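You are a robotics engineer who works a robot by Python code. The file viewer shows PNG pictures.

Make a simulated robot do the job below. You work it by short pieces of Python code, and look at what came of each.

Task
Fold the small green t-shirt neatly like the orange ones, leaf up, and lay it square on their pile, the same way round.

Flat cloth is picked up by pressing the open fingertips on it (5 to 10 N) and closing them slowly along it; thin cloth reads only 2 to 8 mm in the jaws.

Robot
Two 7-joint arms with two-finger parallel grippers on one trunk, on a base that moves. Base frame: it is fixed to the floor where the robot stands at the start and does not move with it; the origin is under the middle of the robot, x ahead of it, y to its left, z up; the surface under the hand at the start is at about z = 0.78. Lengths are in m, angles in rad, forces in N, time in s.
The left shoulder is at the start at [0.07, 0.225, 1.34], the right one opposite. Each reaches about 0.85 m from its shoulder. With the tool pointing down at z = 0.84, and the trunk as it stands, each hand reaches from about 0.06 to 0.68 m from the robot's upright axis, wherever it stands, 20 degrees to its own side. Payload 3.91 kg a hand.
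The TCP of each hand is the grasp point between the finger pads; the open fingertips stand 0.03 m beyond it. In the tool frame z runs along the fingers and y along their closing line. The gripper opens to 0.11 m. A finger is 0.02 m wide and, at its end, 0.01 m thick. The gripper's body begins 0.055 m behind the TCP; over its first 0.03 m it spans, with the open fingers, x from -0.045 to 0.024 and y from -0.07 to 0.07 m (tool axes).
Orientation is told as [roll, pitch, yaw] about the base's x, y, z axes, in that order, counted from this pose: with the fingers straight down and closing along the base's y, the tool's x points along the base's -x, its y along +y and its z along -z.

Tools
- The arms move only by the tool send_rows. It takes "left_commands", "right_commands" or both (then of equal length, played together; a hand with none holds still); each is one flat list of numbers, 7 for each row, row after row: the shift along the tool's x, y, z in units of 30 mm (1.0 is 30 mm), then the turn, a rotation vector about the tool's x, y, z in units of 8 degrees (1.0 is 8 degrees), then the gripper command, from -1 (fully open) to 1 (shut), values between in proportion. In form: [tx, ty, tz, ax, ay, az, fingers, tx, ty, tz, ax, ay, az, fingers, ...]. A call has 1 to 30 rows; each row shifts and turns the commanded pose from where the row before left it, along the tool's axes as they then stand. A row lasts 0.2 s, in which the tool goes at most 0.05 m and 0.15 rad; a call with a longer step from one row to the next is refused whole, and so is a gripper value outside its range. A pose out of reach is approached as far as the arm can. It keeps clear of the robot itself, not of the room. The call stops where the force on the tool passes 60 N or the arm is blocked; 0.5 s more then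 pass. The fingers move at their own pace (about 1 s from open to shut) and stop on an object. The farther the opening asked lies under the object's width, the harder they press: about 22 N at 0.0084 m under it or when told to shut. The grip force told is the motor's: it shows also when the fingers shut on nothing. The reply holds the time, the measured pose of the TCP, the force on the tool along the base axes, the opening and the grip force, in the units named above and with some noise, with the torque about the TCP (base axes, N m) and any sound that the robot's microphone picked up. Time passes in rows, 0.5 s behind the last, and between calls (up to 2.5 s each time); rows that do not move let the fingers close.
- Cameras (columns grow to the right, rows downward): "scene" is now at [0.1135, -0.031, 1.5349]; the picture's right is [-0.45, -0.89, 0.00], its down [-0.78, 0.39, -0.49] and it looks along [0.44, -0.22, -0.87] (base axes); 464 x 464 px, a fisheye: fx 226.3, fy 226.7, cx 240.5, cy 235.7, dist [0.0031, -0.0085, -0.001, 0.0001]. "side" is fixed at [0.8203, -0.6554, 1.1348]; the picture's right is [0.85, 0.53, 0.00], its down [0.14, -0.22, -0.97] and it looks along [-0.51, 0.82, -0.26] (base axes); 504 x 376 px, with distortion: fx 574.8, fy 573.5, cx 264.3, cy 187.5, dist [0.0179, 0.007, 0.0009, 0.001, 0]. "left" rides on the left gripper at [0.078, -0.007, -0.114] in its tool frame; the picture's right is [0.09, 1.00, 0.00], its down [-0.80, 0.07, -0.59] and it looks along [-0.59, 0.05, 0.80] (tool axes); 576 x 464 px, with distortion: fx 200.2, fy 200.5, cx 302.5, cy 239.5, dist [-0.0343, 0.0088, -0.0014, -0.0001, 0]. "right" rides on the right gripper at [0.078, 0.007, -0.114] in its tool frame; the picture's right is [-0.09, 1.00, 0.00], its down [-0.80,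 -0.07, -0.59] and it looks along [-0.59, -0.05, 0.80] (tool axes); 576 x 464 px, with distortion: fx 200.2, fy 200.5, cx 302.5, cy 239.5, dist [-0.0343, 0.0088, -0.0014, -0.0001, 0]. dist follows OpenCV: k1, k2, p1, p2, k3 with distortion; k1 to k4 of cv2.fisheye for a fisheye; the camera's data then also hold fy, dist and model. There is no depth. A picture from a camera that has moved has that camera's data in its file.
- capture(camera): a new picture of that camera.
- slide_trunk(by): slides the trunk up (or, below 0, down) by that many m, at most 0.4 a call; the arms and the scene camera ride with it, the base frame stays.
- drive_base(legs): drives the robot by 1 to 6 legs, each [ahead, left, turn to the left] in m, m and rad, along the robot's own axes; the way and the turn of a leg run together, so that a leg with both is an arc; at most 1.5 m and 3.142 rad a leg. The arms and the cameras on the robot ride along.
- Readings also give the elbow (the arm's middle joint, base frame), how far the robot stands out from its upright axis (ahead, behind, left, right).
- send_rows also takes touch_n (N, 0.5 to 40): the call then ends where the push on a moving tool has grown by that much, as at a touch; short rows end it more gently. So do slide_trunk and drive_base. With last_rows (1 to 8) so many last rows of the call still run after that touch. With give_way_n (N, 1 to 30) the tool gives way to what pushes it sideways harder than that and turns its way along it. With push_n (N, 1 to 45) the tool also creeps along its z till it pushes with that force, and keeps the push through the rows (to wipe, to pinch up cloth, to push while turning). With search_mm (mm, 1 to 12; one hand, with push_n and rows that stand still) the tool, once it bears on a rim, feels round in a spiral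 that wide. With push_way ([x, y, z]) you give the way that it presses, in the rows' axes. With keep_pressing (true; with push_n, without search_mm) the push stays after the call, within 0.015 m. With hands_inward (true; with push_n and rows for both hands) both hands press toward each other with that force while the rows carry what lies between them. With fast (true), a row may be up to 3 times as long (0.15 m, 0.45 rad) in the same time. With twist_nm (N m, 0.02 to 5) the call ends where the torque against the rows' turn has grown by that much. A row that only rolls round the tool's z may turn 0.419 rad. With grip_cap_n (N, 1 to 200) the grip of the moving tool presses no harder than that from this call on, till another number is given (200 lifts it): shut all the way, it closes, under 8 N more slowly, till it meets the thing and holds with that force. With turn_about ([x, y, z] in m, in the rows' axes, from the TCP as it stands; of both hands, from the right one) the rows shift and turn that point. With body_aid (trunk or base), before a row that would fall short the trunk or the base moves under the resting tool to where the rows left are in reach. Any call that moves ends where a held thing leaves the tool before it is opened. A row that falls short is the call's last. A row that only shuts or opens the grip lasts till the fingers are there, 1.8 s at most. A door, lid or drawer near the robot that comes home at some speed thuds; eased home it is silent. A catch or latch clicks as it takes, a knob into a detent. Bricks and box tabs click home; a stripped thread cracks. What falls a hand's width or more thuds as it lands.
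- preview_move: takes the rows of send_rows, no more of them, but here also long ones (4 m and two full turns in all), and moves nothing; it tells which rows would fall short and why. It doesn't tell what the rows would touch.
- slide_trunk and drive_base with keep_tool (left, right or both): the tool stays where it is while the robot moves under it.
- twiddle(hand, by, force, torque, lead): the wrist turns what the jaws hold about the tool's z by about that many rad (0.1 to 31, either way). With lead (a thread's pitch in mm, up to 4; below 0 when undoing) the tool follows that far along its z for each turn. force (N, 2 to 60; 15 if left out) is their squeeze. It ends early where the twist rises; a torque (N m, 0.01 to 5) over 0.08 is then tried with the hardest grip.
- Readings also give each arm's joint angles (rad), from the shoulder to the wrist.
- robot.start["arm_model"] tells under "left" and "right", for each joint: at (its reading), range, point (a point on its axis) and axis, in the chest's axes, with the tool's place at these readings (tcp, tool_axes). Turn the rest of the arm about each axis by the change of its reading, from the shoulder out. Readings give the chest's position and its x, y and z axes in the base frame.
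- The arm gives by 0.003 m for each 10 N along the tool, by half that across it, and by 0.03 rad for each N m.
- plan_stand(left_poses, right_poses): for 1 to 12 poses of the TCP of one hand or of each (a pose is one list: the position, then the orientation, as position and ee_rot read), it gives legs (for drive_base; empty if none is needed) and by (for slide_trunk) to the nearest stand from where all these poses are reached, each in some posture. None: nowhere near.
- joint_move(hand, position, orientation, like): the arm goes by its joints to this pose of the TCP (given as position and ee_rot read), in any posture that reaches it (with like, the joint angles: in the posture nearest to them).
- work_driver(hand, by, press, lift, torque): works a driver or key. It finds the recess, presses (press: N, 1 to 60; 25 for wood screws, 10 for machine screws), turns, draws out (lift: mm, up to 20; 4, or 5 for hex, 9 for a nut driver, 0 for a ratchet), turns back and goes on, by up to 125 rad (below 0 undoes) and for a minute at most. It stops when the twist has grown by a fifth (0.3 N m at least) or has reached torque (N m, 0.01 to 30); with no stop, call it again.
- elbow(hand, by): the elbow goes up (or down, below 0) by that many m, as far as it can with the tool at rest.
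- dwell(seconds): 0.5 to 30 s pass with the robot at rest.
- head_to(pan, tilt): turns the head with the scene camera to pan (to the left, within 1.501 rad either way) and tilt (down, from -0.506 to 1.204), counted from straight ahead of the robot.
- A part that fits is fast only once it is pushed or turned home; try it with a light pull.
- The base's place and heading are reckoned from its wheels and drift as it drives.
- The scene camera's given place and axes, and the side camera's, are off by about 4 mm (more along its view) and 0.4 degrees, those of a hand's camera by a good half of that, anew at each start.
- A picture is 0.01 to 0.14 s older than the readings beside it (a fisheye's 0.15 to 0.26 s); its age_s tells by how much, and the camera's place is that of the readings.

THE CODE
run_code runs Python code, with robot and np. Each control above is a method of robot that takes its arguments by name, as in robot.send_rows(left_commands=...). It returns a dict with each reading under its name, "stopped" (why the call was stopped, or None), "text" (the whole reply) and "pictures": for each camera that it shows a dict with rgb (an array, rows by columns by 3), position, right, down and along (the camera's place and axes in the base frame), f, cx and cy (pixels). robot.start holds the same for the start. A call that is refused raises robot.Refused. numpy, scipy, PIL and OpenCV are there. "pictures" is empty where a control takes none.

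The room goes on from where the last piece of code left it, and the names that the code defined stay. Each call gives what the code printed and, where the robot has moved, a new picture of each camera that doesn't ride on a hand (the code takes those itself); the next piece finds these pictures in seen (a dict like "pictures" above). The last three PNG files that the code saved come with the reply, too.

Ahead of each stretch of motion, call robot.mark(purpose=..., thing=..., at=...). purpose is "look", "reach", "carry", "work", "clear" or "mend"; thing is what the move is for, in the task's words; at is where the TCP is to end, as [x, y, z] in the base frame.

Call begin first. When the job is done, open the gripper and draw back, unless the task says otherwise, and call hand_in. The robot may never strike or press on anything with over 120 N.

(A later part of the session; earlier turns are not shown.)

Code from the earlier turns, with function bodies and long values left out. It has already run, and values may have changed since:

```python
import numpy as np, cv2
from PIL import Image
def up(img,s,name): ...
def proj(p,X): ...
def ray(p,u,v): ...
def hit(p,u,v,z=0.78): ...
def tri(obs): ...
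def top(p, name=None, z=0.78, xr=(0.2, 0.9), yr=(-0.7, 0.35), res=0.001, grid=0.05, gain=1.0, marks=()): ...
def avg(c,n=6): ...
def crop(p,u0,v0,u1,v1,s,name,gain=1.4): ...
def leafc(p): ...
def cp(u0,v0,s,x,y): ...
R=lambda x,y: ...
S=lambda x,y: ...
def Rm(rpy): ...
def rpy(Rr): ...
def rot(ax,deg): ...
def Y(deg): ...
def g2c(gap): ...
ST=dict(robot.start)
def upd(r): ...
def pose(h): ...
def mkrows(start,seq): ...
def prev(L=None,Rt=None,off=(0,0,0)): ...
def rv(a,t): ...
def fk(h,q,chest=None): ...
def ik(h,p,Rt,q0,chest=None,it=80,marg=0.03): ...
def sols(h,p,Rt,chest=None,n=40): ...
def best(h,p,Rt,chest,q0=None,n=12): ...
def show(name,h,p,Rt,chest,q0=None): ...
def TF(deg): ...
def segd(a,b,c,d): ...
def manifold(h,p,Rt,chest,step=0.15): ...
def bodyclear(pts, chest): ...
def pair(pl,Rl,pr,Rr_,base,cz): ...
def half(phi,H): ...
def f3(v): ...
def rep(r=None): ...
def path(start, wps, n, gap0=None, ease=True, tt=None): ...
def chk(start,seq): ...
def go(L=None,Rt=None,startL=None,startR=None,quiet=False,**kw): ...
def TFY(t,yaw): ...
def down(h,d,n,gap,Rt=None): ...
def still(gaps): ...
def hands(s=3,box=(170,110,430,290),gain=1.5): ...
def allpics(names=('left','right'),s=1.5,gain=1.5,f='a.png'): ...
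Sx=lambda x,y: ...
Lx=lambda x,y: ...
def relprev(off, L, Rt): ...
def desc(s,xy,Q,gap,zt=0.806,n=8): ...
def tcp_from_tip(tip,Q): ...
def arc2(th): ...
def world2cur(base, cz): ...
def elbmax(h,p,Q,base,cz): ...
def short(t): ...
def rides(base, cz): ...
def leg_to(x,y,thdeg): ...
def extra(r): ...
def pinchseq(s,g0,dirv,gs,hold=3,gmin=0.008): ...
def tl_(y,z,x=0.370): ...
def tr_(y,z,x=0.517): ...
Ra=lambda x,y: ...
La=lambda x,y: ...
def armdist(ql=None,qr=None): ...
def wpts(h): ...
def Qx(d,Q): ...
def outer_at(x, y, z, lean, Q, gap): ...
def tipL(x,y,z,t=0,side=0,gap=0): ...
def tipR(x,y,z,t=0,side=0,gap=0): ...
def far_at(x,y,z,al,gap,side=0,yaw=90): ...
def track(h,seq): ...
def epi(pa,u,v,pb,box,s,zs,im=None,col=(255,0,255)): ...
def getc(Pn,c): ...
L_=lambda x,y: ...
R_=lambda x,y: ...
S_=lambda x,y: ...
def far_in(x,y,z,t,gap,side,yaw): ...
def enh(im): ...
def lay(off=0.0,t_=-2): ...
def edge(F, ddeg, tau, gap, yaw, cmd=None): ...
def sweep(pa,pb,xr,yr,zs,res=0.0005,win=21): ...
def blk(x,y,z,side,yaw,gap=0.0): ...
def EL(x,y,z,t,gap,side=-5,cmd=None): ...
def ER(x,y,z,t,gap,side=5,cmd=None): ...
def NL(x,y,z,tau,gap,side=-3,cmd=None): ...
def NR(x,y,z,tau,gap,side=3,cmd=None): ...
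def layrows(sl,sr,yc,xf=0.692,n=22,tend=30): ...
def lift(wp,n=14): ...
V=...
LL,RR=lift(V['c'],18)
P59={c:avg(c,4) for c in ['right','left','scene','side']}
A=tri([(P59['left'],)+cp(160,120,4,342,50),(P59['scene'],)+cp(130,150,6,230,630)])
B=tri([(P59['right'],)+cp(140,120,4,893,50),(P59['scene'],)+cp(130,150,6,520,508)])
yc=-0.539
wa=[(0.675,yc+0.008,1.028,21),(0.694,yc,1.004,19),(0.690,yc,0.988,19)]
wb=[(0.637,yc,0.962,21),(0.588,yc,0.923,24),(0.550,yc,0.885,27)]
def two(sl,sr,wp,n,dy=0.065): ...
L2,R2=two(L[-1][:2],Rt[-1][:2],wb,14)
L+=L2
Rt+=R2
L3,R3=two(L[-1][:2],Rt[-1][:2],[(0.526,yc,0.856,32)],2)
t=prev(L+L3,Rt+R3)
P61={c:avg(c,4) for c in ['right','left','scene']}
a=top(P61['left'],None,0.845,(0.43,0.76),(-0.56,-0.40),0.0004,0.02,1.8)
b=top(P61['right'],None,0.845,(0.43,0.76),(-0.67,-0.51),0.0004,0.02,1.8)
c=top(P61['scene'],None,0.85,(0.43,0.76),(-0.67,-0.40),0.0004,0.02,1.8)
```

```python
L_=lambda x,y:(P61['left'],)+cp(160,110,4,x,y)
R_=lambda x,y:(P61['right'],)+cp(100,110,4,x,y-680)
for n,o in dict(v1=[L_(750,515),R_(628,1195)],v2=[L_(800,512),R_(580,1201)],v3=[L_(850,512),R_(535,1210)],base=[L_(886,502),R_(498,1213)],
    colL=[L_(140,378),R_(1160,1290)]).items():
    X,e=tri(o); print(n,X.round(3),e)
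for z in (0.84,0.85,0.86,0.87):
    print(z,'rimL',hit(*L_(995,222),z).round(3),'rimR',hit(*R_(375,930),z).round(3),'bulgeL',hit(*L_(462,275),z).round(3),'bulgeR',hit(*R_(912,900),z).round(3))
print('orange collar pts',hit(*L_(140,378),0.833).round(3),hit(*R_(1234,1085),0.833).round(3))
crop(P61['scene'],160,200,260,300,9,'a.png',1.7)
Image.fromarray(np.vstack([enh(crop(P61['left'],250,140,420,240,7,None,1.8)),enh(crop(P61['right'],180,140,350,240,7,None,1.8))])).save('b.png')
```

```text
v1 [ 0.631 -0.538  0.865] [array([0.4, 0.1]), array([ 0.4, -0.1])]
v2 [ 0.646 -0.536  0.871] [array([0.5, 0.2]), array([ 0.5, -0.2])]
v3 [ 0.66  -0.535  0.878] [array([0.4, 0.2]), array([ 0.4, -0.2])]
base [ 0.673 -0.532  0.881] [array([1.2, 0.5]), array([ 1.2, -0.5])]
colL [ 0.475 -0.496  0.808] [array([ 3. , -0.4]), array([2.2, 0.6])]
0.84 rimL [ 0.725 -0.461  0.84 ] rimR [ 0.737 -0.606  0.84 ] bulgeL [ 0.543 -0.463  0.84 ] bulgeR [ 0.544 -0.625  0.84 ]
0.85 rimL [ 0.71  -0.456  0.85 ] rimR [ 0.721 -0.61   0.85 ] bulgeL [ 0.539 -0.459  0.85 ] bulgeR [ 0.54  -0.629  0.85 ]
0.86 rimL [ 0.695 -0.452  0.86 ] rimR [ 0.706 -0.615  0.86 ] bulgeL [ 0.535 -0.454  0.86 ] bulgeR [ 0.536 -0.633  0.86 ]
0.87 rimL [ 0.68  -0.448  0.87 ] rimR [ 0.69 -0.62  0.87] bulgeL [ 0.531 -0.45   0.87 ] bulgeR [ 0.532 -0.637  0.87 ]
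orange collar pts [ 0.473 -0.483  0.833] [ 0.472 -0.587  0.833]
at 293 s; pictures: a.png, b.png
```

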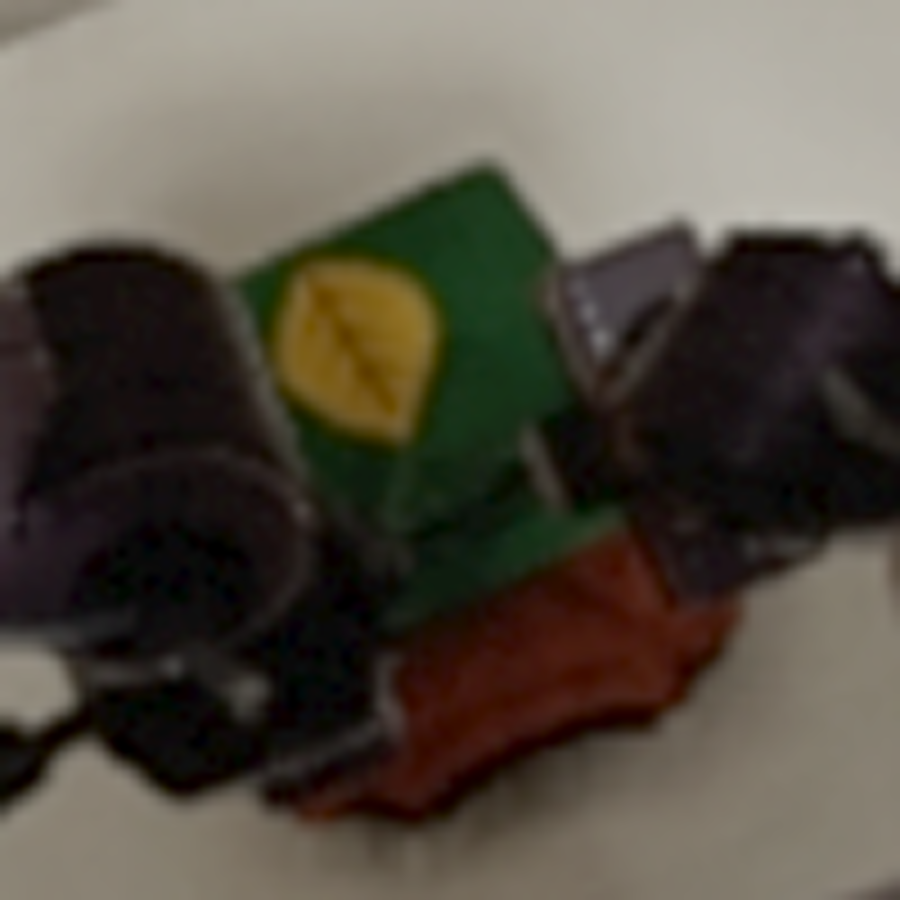

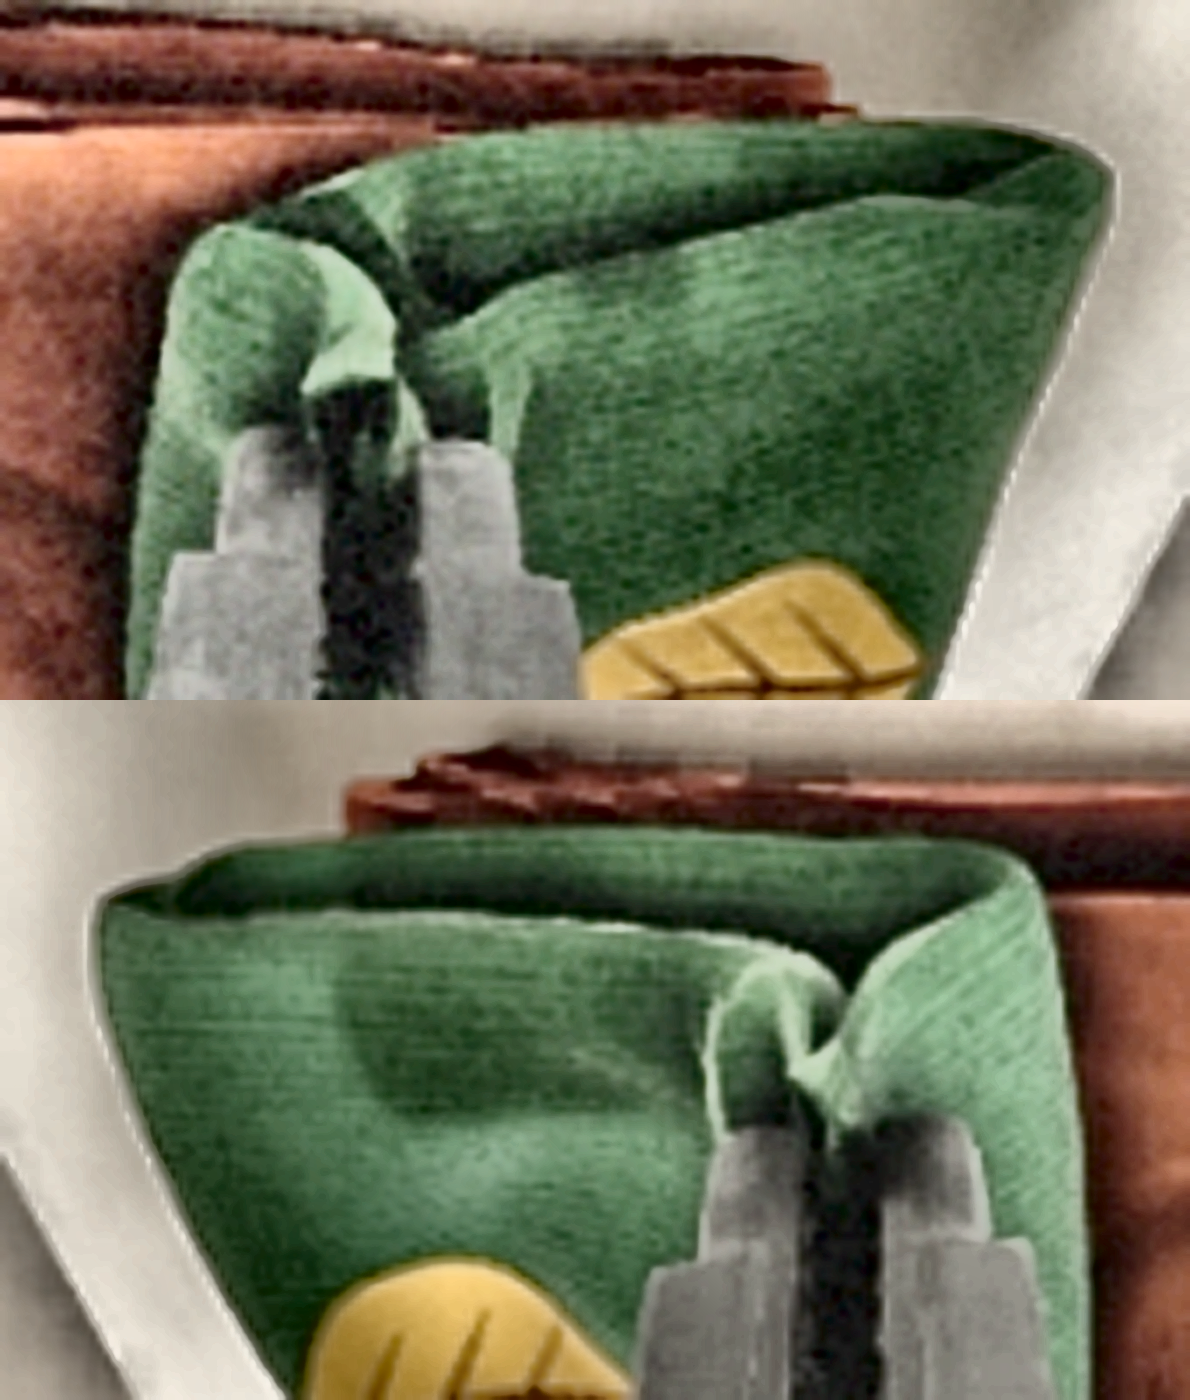

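```python
for te in (40,36,32):
    L,Rt=two(pose('left'),pose('right'),[(0.524,yc,0.875,(27+te)/2),(0.509,yc,0.854,te)],9)
    t=prev(L,Rt); ey=min(fk('right',q)[2][3][1] for q,e in track('right',Rt)); print(te,short(t),round(ey,3))
    if 'every row' in t and 'short' not in t and ey>-0.875: break
else: raise SystemExit
r=go(L,Rt); print(armdist())
P62={c:avg(c,5) for c in ['right','left','scene']}
Image.fromarray(np.vstack([crop(P62['left'],200,120,500,280,4,None,1.8),crop(P62['right'],100,120,400,280,4,None,1.8)])).save('a.png')
a=top(P62['left'],None,0.85,(0.43,0.76),(-0.56,-0.40),0.0004,0.02,1.8)
b=top(P62['right'],None,0.85,(0.43,0.76),(-0.67,-0.51),0.0004,0.02,1.8)
c=top(P62['scene'],None,0.855,(0.43,0.76),(-0.67,-0.40),0.0004,0.02,1.8)
Image.fromarray(np.hstack([a,b,c])).save('b.png')
```

```text
40 every row is in reach -0.857
>> left joints allow a turn about the tool's z of: [1.222, -4.712] | right joints allow a turn about the tool's z of: [2.443, -3.491] | stops so far: 1
left [ 0.4894 -0.4733  0.8785] [ 40.2  -3.1 -89.8] F [3.4 1.  5.1] gap 0.0087 19.7 q [ 1.25 -0.02 -2.23  1.74 -1.14 -1.11  1.89] elb [0.481, -0.26, 1.245]
right [ 0.4906 -0.6054  0.8791] [-40.2  -3.3  90. ] F [1.  1.3 1.8] gap 0.0064 17.4 q [-0.33  0.65 -0.79  2.05  0.57 -0.81 -1.07] elb [0.13, -0.857, 1.112]
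t 295.2 base [0.129, -0.4613, -0.004] chest [0.1304, -0.4617, 1.352] out [0.42, 0.26, 0.29, 0.47]
0.133
at 295 s; pictures: scene, side, a.png, b.png
```

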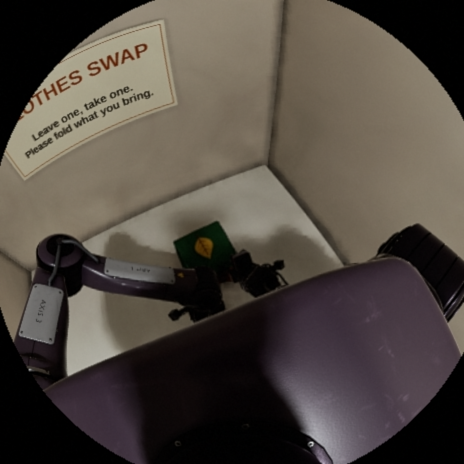

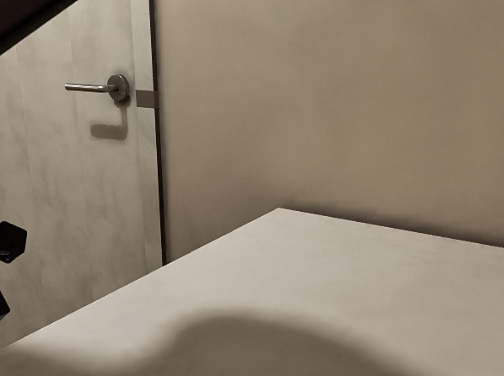

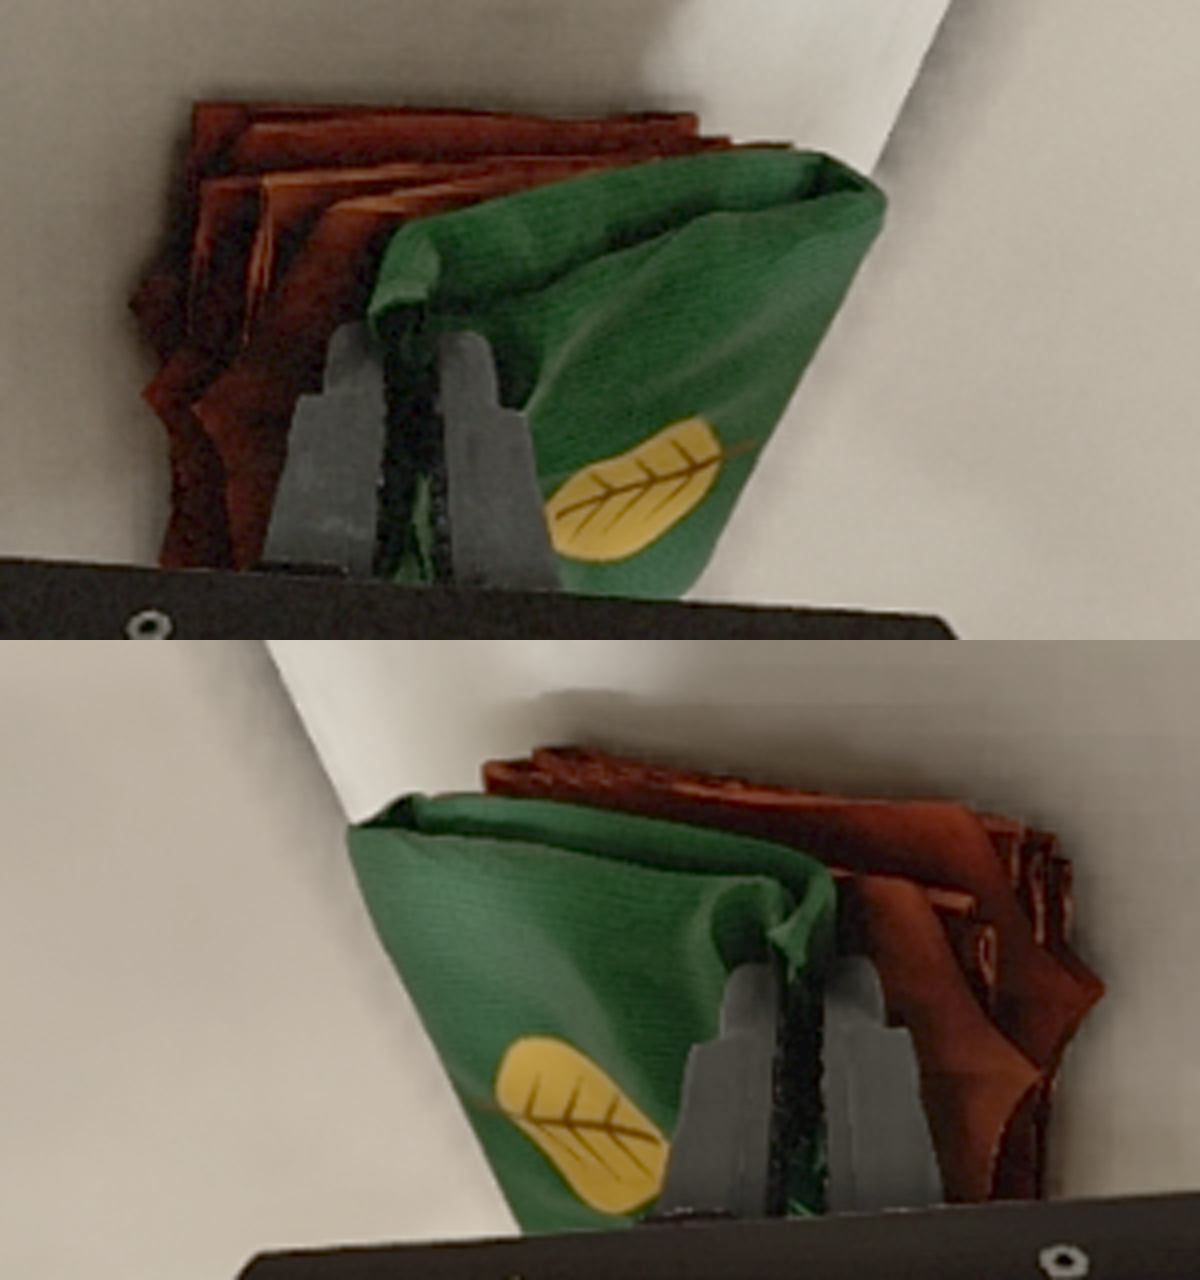

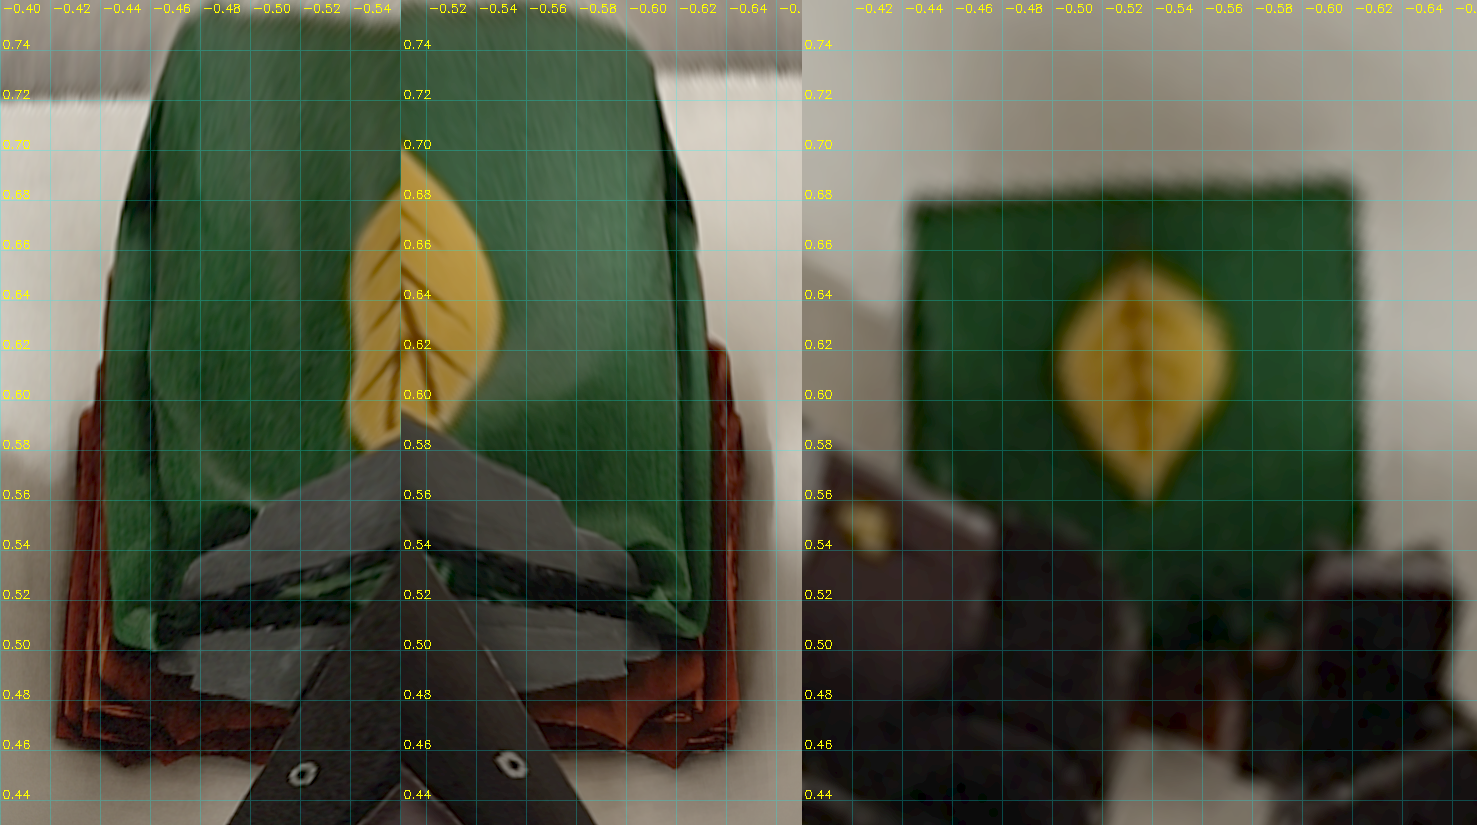

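```python
def nearpt(h):
    p,Q=pose(h); e=Q[:,1]*np.sign(Q[0,1]); return p+0.03*Q[:,2]-e*ST[h+'_finger_gap']/2
nl,nr=nearpt('left'),nearpt('right'); print(nl,nr)
L=[];Rt=[]
gs=[0.016,0.026,0.034,0.034]
for i,g in enumerate(gs):
    gl=([0.008]+gs)[i]*0.5+g*0.5
    L.append(NL(nl[0],nl[1],nl[2]+0.0015+0.0005*i,-40,gl,cmd=g)); Rt.append(NR(nr[0],nr[1],nr[2]+0.0015+0.0005*i,-40,gl,cmd=g))
wp=[(0.478,0.860,-33),(0.448,0.872,-24),(0.432,0.915,-14)]
L+=path(L[-1][:2],[NL(x,nl[1]+0.002*i,z,t,0.034) for i,(x,z,t) in enumerate(wp)],13); Rt+=path(Rt[-1][:2],[NR(x,nr[1]-0.002*i,z,t,0.034) for i,(x,z,t) in enumerate(wp)],13)
t=prev(L,Rt); ey=min(fk('right',q)[2][3][1] for q,e in track('right',Rt)); print(short(t),ey)
if 'every row' in t and 'short' not in t and ey>-0.885:
    robot.mark(purpose='clear',thing='green t-shirt',at=[float(v) for v in Rt[-1][0]]); r=go(L,Rt); print(armdist())
P63={c:avg(c,6) for c in ['right','left','scene']}
Image.fromarray(np.vstack([crop(P63['left'],280,120,560,290,4,None,1.8),crop(P63['right'],40,120,320,290,4,None,1.8)])).save('a.png')
a=top(P63['left'],None,0.853,(0.42,0.74),(-0.58,-0.40),0.0004,0.02,1.8)
b=top(P63['right'],None,0.853,(0.42,0.74),(-0.67,-0.49),0.0004,0.02,1.8)
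c=top(P63['scene'],None,0.855,(0.42,0.74),(-0.67,-0.40),0.0004,0.02,1.8)
Image.fromarray(np.hstack([a,b,c])).save('b.png')
```

```text
[ 0.50545608 -0.47462702  0.85282192] [ 0.50752872 -0.60394893  0.85416904]
every row is in reach -0.860407015141474
>> left joints allow a turn about the tool's z of: [4.014, -1.222] | right joints allow a turn about the tool's z of: [4.887, -2.618] | stops so far: 1
left [ 0.4419 -0.4689  0.9474] [ 13.6  -3.1 -90.1] F [ 1.  -1.1  0.1] gap 0.0344 0.1 q [ 1.42  0.16 -1.98  2.   -1.24 -0.56  1.83] elb [0.495, -0.208, 1.299]
right [ 0.4405 -0.6082  0.9468] [-13.9  -2.6  90. ] F [ 0.3  0.2 -1.6] gap 0.0342 0.0 q [-0.54  0.26 -0.3   2.33 -0.05 -1.49 -1.12] elb [0.064, -0.757, 1.091]
t 299.0 base [0.129, -0.4613, -0.004] chest [0.1309, -0.4614, 1.3526] out [0.44, 0.26, 0.33, 0.36]
0.139
at 299 s; pictures: scene, side, a.png, b.png
```

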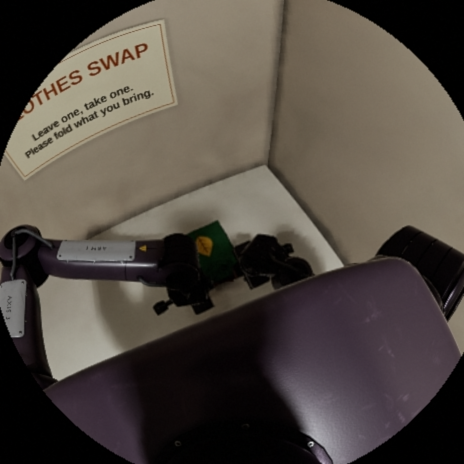

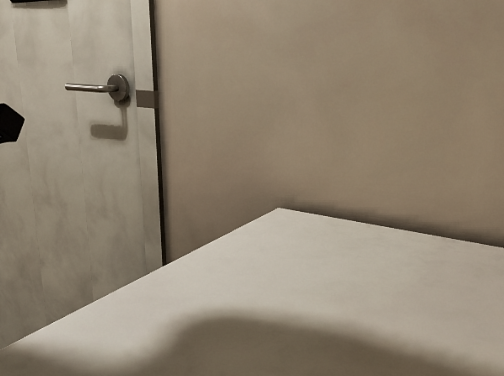

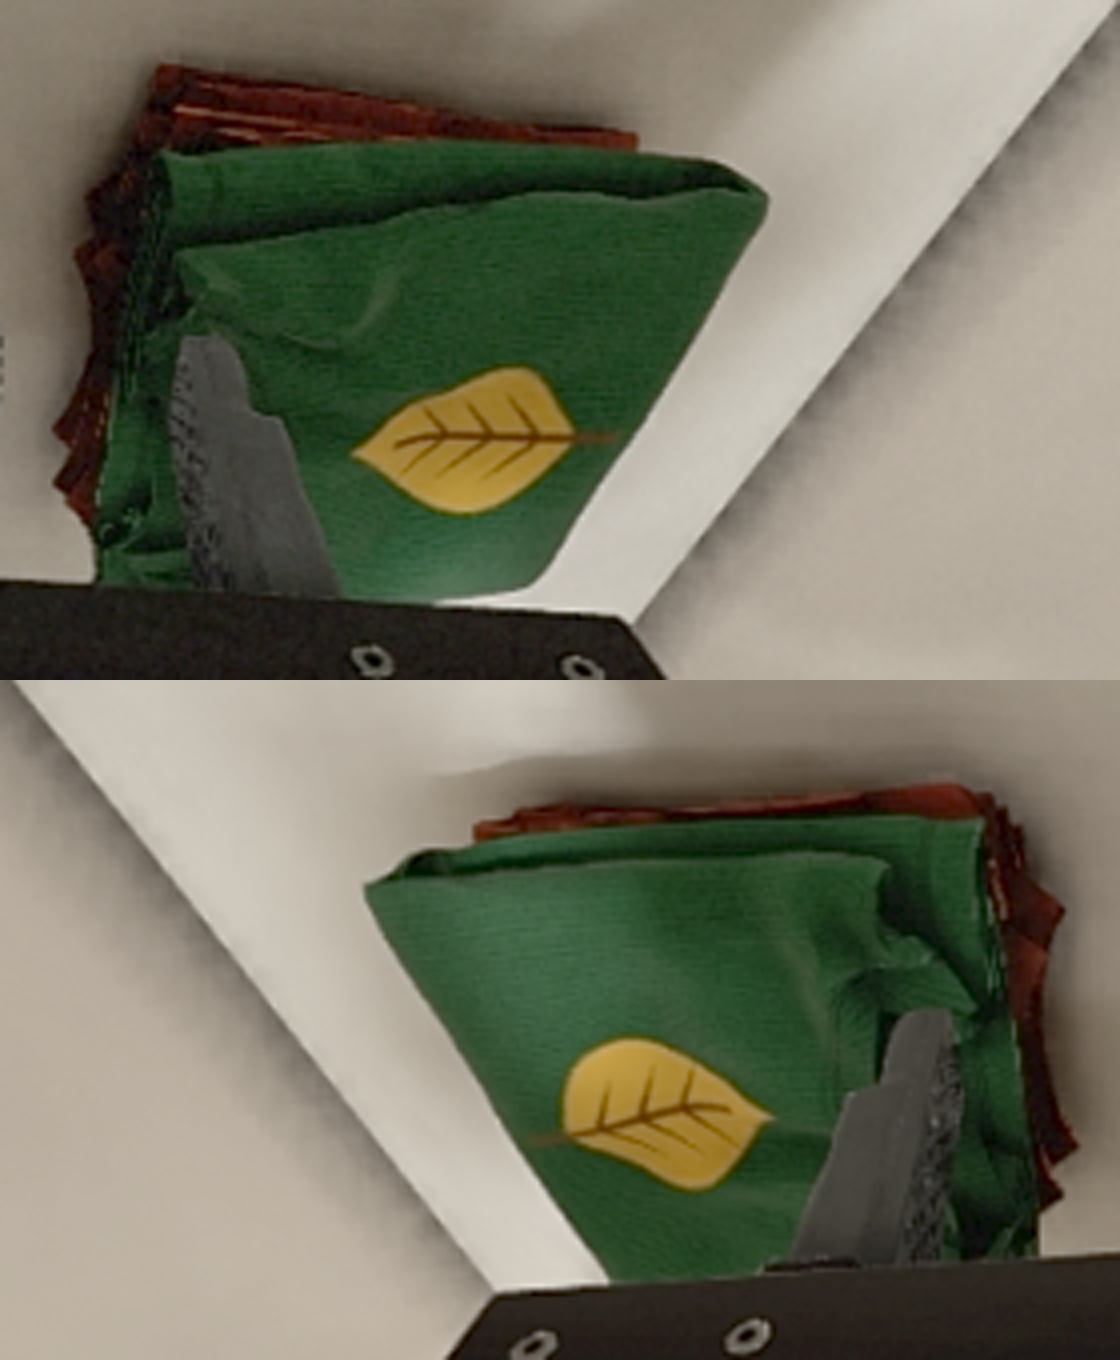

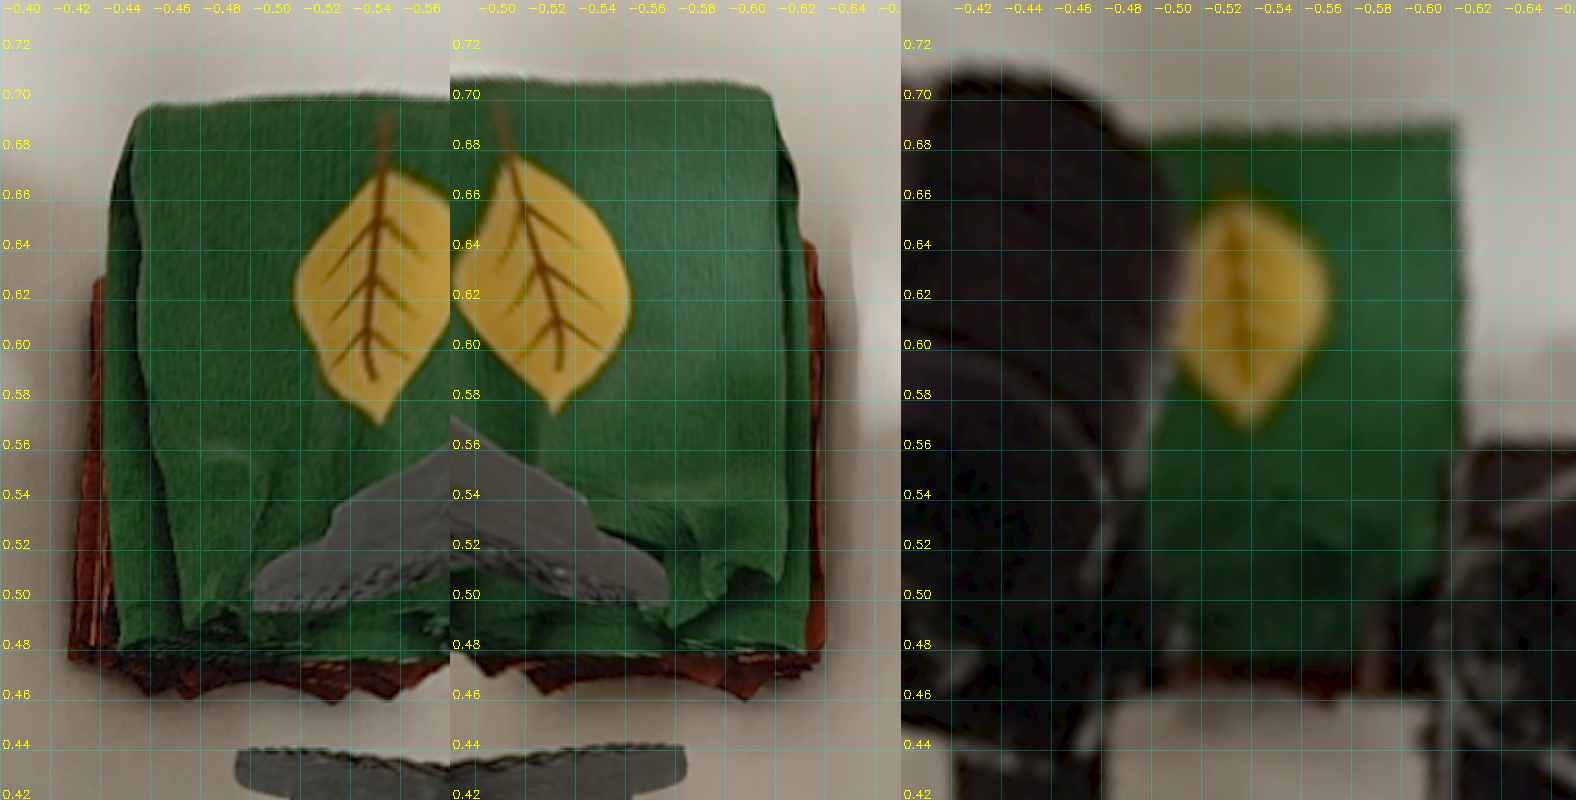

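```python
P63={c:avg(c,10) for c in ['right','left','scene']}
Image.fromarray(np.vstack([enh(crop(P63['left'],285,130,405,275,7,None,1.9))])).save('a.png')
Image.fromarray(np.vstack([enh(crop(P63['right'],205,135,325,275,7,None,1.9))])).save('b.png')
xr,yr=(0.45,0.71),(-0.64,-0.43)
Z,Sc=sweep(P63['left'],P63['right'],xr,yr,np.arange(0.83,0.90,0.001))
ys=np.arange(-0.46,-0.625,-0.015)
print('    ',' '.join('%5.2f'%y for y in ys))
for x in np.arange(0.68,0.46,-0.015):
    i=int((xr[1]-x)/0.0005); print('%.3f'%x,' '.join(('%5d'%round((Z[i,j]-0.835)*1000) if Sc[i,j]>0.5 else '    .') for j in [int((yr[1]-y)/0.0005) for y in ys]))
L_=lambda x,y:(P63['left'],)+cp(280,120,4,x,y)
R_=lambda x,y:(P63['right'],)+cp(40,120,4,x,y-680)
for n,o in dict(tip=[L_(351,455),R_(775,1118)],v1=[L_(445,437),R_(685,1106)],v2=[L_(492,437),R_(643,1117)],v3=[L_(535,438),R_(602,1128)],stem=[L_(616,438),R_(528,1142)],rimR=[L_(533,587),R_(364,887)]).items():
    X,e=tri(o); print(n,X.round(3),e)
crop(P63['scene'],185,205,260,295,11,'c.png',2.0)
```

```text
-0.46 -0.48 -0.49 -0.51 -0.52 -0.54 -0.55 -0.57 -0.58 -0.60 -0.61
0.680     .     .     .     5     .     .     .     .     .     .     .
0.665     .     .     .    14     .     .     .     .     .     .     .
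0.650     .     .     .     .     .     .    37     .     .     .     .
0.635    33     .     .     .    38    44    38    39     .     .     .
0.620    31     .     .    35    34    33     7    38     .     .     .
0.605     .     .     .    34    32    28    54    30    44     .     .
0.590    20     .     .    32    30    26     .    28     .     .     .
0.575    20     .    59     .    25    47    30     .    59    59     .
0.560     .     .    57     .     .     .    31     .    60    59     .
0.545    24     .    29     .    52     .     .    57     .     .    33
0.530    24     .     .     .     .     .     .     .    43    -1     .
0.515    23     .     .     .     .     .     .     .    36     .     .
0.500    38     .     0     .    10     .     .     .    -1    29    27
0.485     .     .     .     .     .     .     8     .     .     .     5
0.470     .     .     .     .    11     .     .    23     .     .     .
tip [ 0.561 -0.542  0.866] [array([0.8, 0.3]), array([ 0.8, -0.3])]
v1 [ 0.601 -0.541  0.862] [array([0.6, 0.2]), array([ 0.6, -0.2])]
v2 [ 0.617 -0.538  0.866] [array([0.6, 0.2]), array([ 0.6, -0.2])]
v3 [ 0.631 -0.536  0.872] [array([1. , 0.4]), array([ 0.9, -0.4])]
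stem [ 0.66  -0.533  0.879] [array([1.2, 0.6]), array([ 1.2, -0.5])]
rimR [ 0.678 -0.623  0.869] [array([0.1, 0.1]), array([ 0.2, -0.1])]
at 299 s; pictures: a.png, b.png, c.png
```

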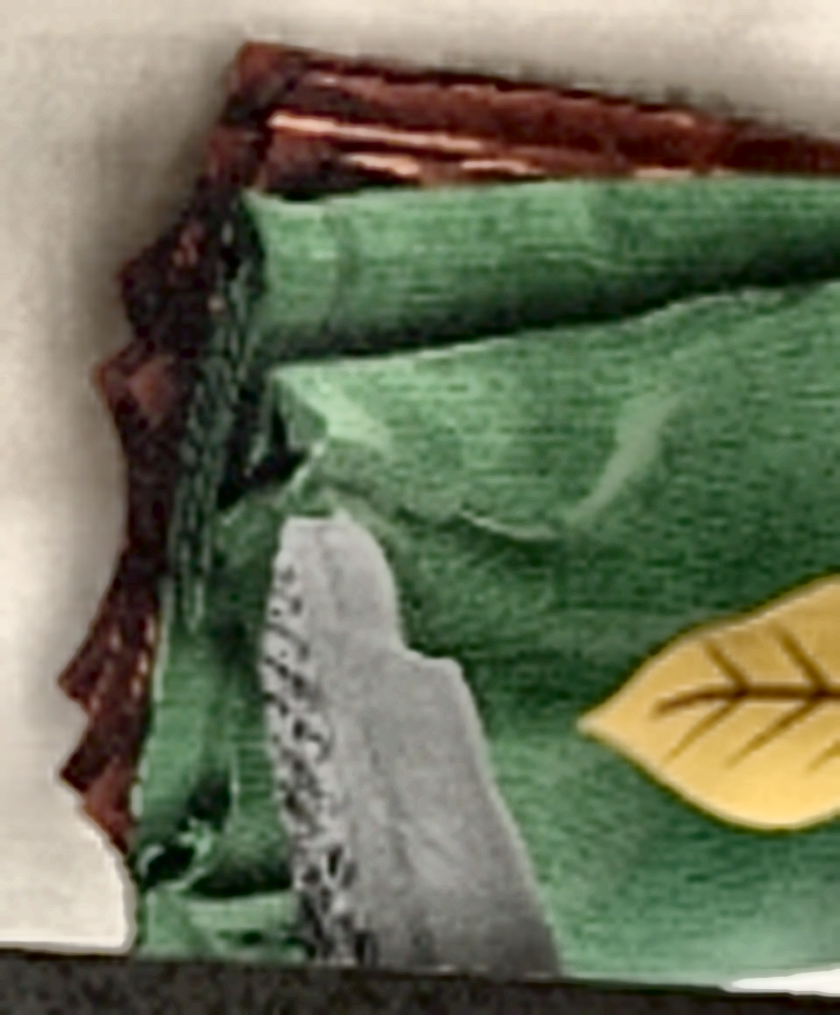

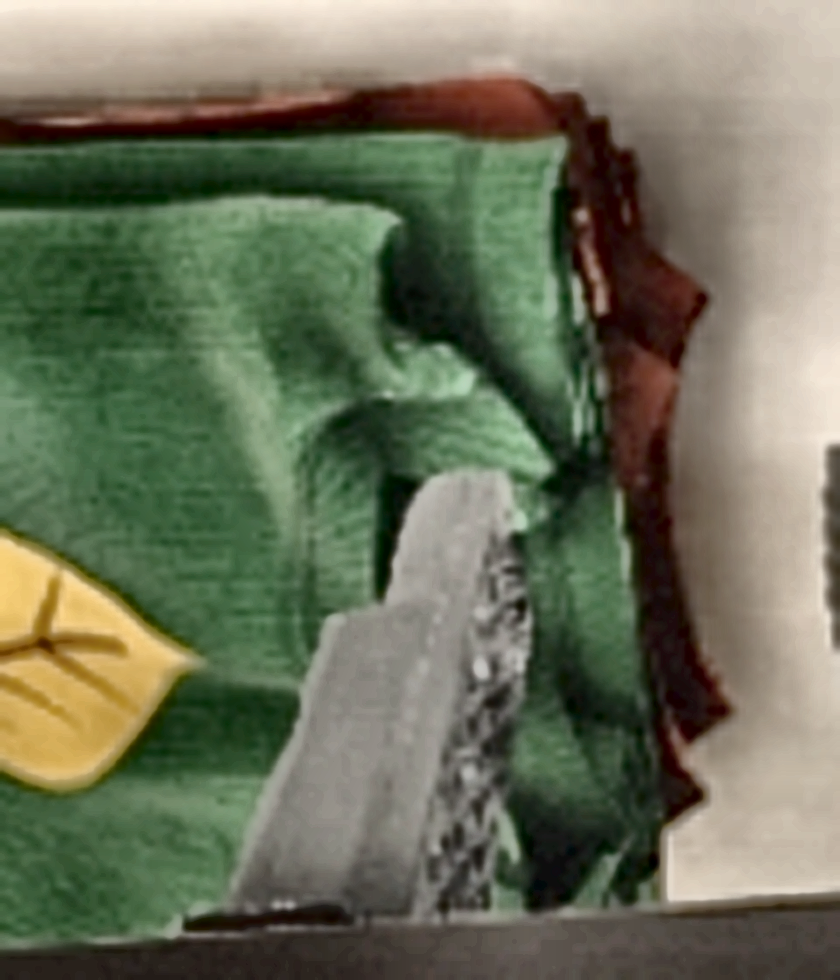

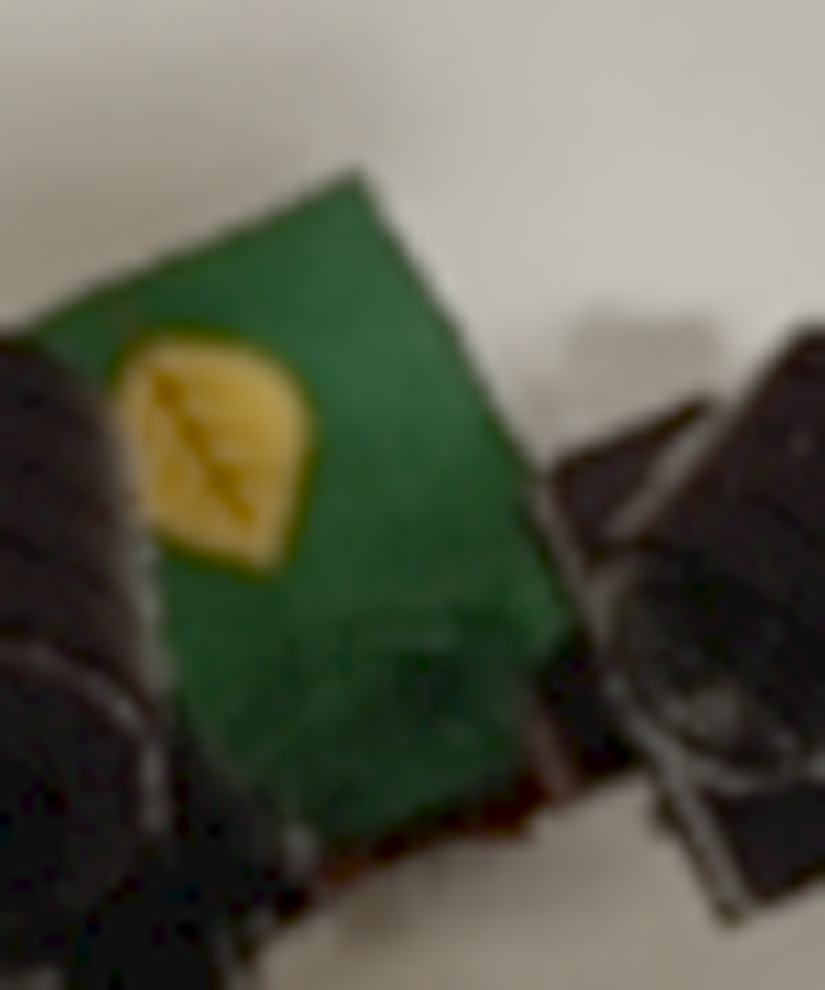

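```python
yc=-0.537
def pat(dl,dr,z,x=0.673,t=6,sd=9,g=0.008): return tipL(x,yc+dl,z,t,-sd,g),tipR(x,yc+dr,z,t,sd,g)
for dl,dr in ((0.068,-0.023),(0.023,-0.068)):
    a,b=pat(dl,dr,0.895); a2,b2=pat(dl,dr,0.84)
    L=path(pose('left'),[a],14,gap0=0.034)+[a2]; Rt=path(pose('right'),[b],14,gap0=0.034)+[b2]
    tl,tr=track('left',L),track('right',Rt)
    print(short(prev(L,Rt)),armdist(tl[-1][0],tr[-1][0]),tl[-1][0].round(2),tr[-1][0].round(2))
a,b=pat(0.023,-0.068,0.897)
L=path(pose('left'),[tipL(0.56,yc+0.05,0.925,10,-6,0.02),a],13,gap0=0.034); Rt=path(pose('right'),[tipR(0.56,yc-0.07,0.925,10,6,0.02),b],13,gap0=0.034)
t=prev(L,Rt); print(short(t))
if 'every row' in t and 'short' not in t:
    robot.mark(purpose='work',thing='green t-shirt',at=[float(v) for v in pat(0.023,-0.068,0.85)[1][0]]); r=go(L,Rt); print(armdist())
P64={c:avg(c,8) for c in ['right','left','scene']}
Image.fromarray(np.vstack([crop(P64['left'],20,90,380,290,4,None,1.8),crop(P64['right'],220,90,576,290,4,None,1.8)[:,:1424].repeat(1,0)[:, :1424] if False else cv2.resize(crop(P64['right'],216,90,576,290,4,None,1.8),(1440,800))])).save('a.png')
top(P64['scene'],'b.png',0.86,(0.42,0.74),(-0.68,-0.39),0.0004,0.02,1.9)
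```

```text
right : row 13, 14, 15 (row 13: the arm would meet the robot's body; short by 0.012 m and 0.017 rad 0.1 [ 1.33  0.09 -2.01  1.03 -0.87  0.01  1.01] [ 0.26 -0.16 -0.06  1.31 -0.08 -1.47 -1.39]
every row is in reach 0.1 [ 1.3  -0.05 -2.01  0.89 -0.89  0.04  1.03] [ 0.25 -0.14  0.04  1.34 -0.1  -1.49 -1.49]
every row is in reach
>> left joints allow a turn about the tool's z of: [4.538, -3.142] | right joints allow a turn about the tool's z of: [1.571, 0.0] | stops so far: 1
left [ 0.6697 -0.5087  0.9272] [  6.   -8.8 -90. ] F [ 1.2 -1.4  0.8] gap 0.0081 0.0 q [ 1.41  0.03 -1.92  1.08 -1.   -0.    1.09] elb [0.495, -0.246, 1.294]
right [ 0.6698 -0.6109  0.926 ] [-5.9 -9.1 89.7] F [ 0.2 -2.3 -2.5] gap 0.0081 0.0 q [ 0.25 -0.16  0.04  1.51 -0.1  -1.64 -1.47] elb [0.29, -0.639, 1.067]
t 302.8 base [0.129, -0.4613, -0.004] chest [0.1326, -0.4613, 1.3519] out [0.59, 0.26, 0.29, 0.29]
0.102
at 303 s; pictures: scene, side, a.png, b.png
```

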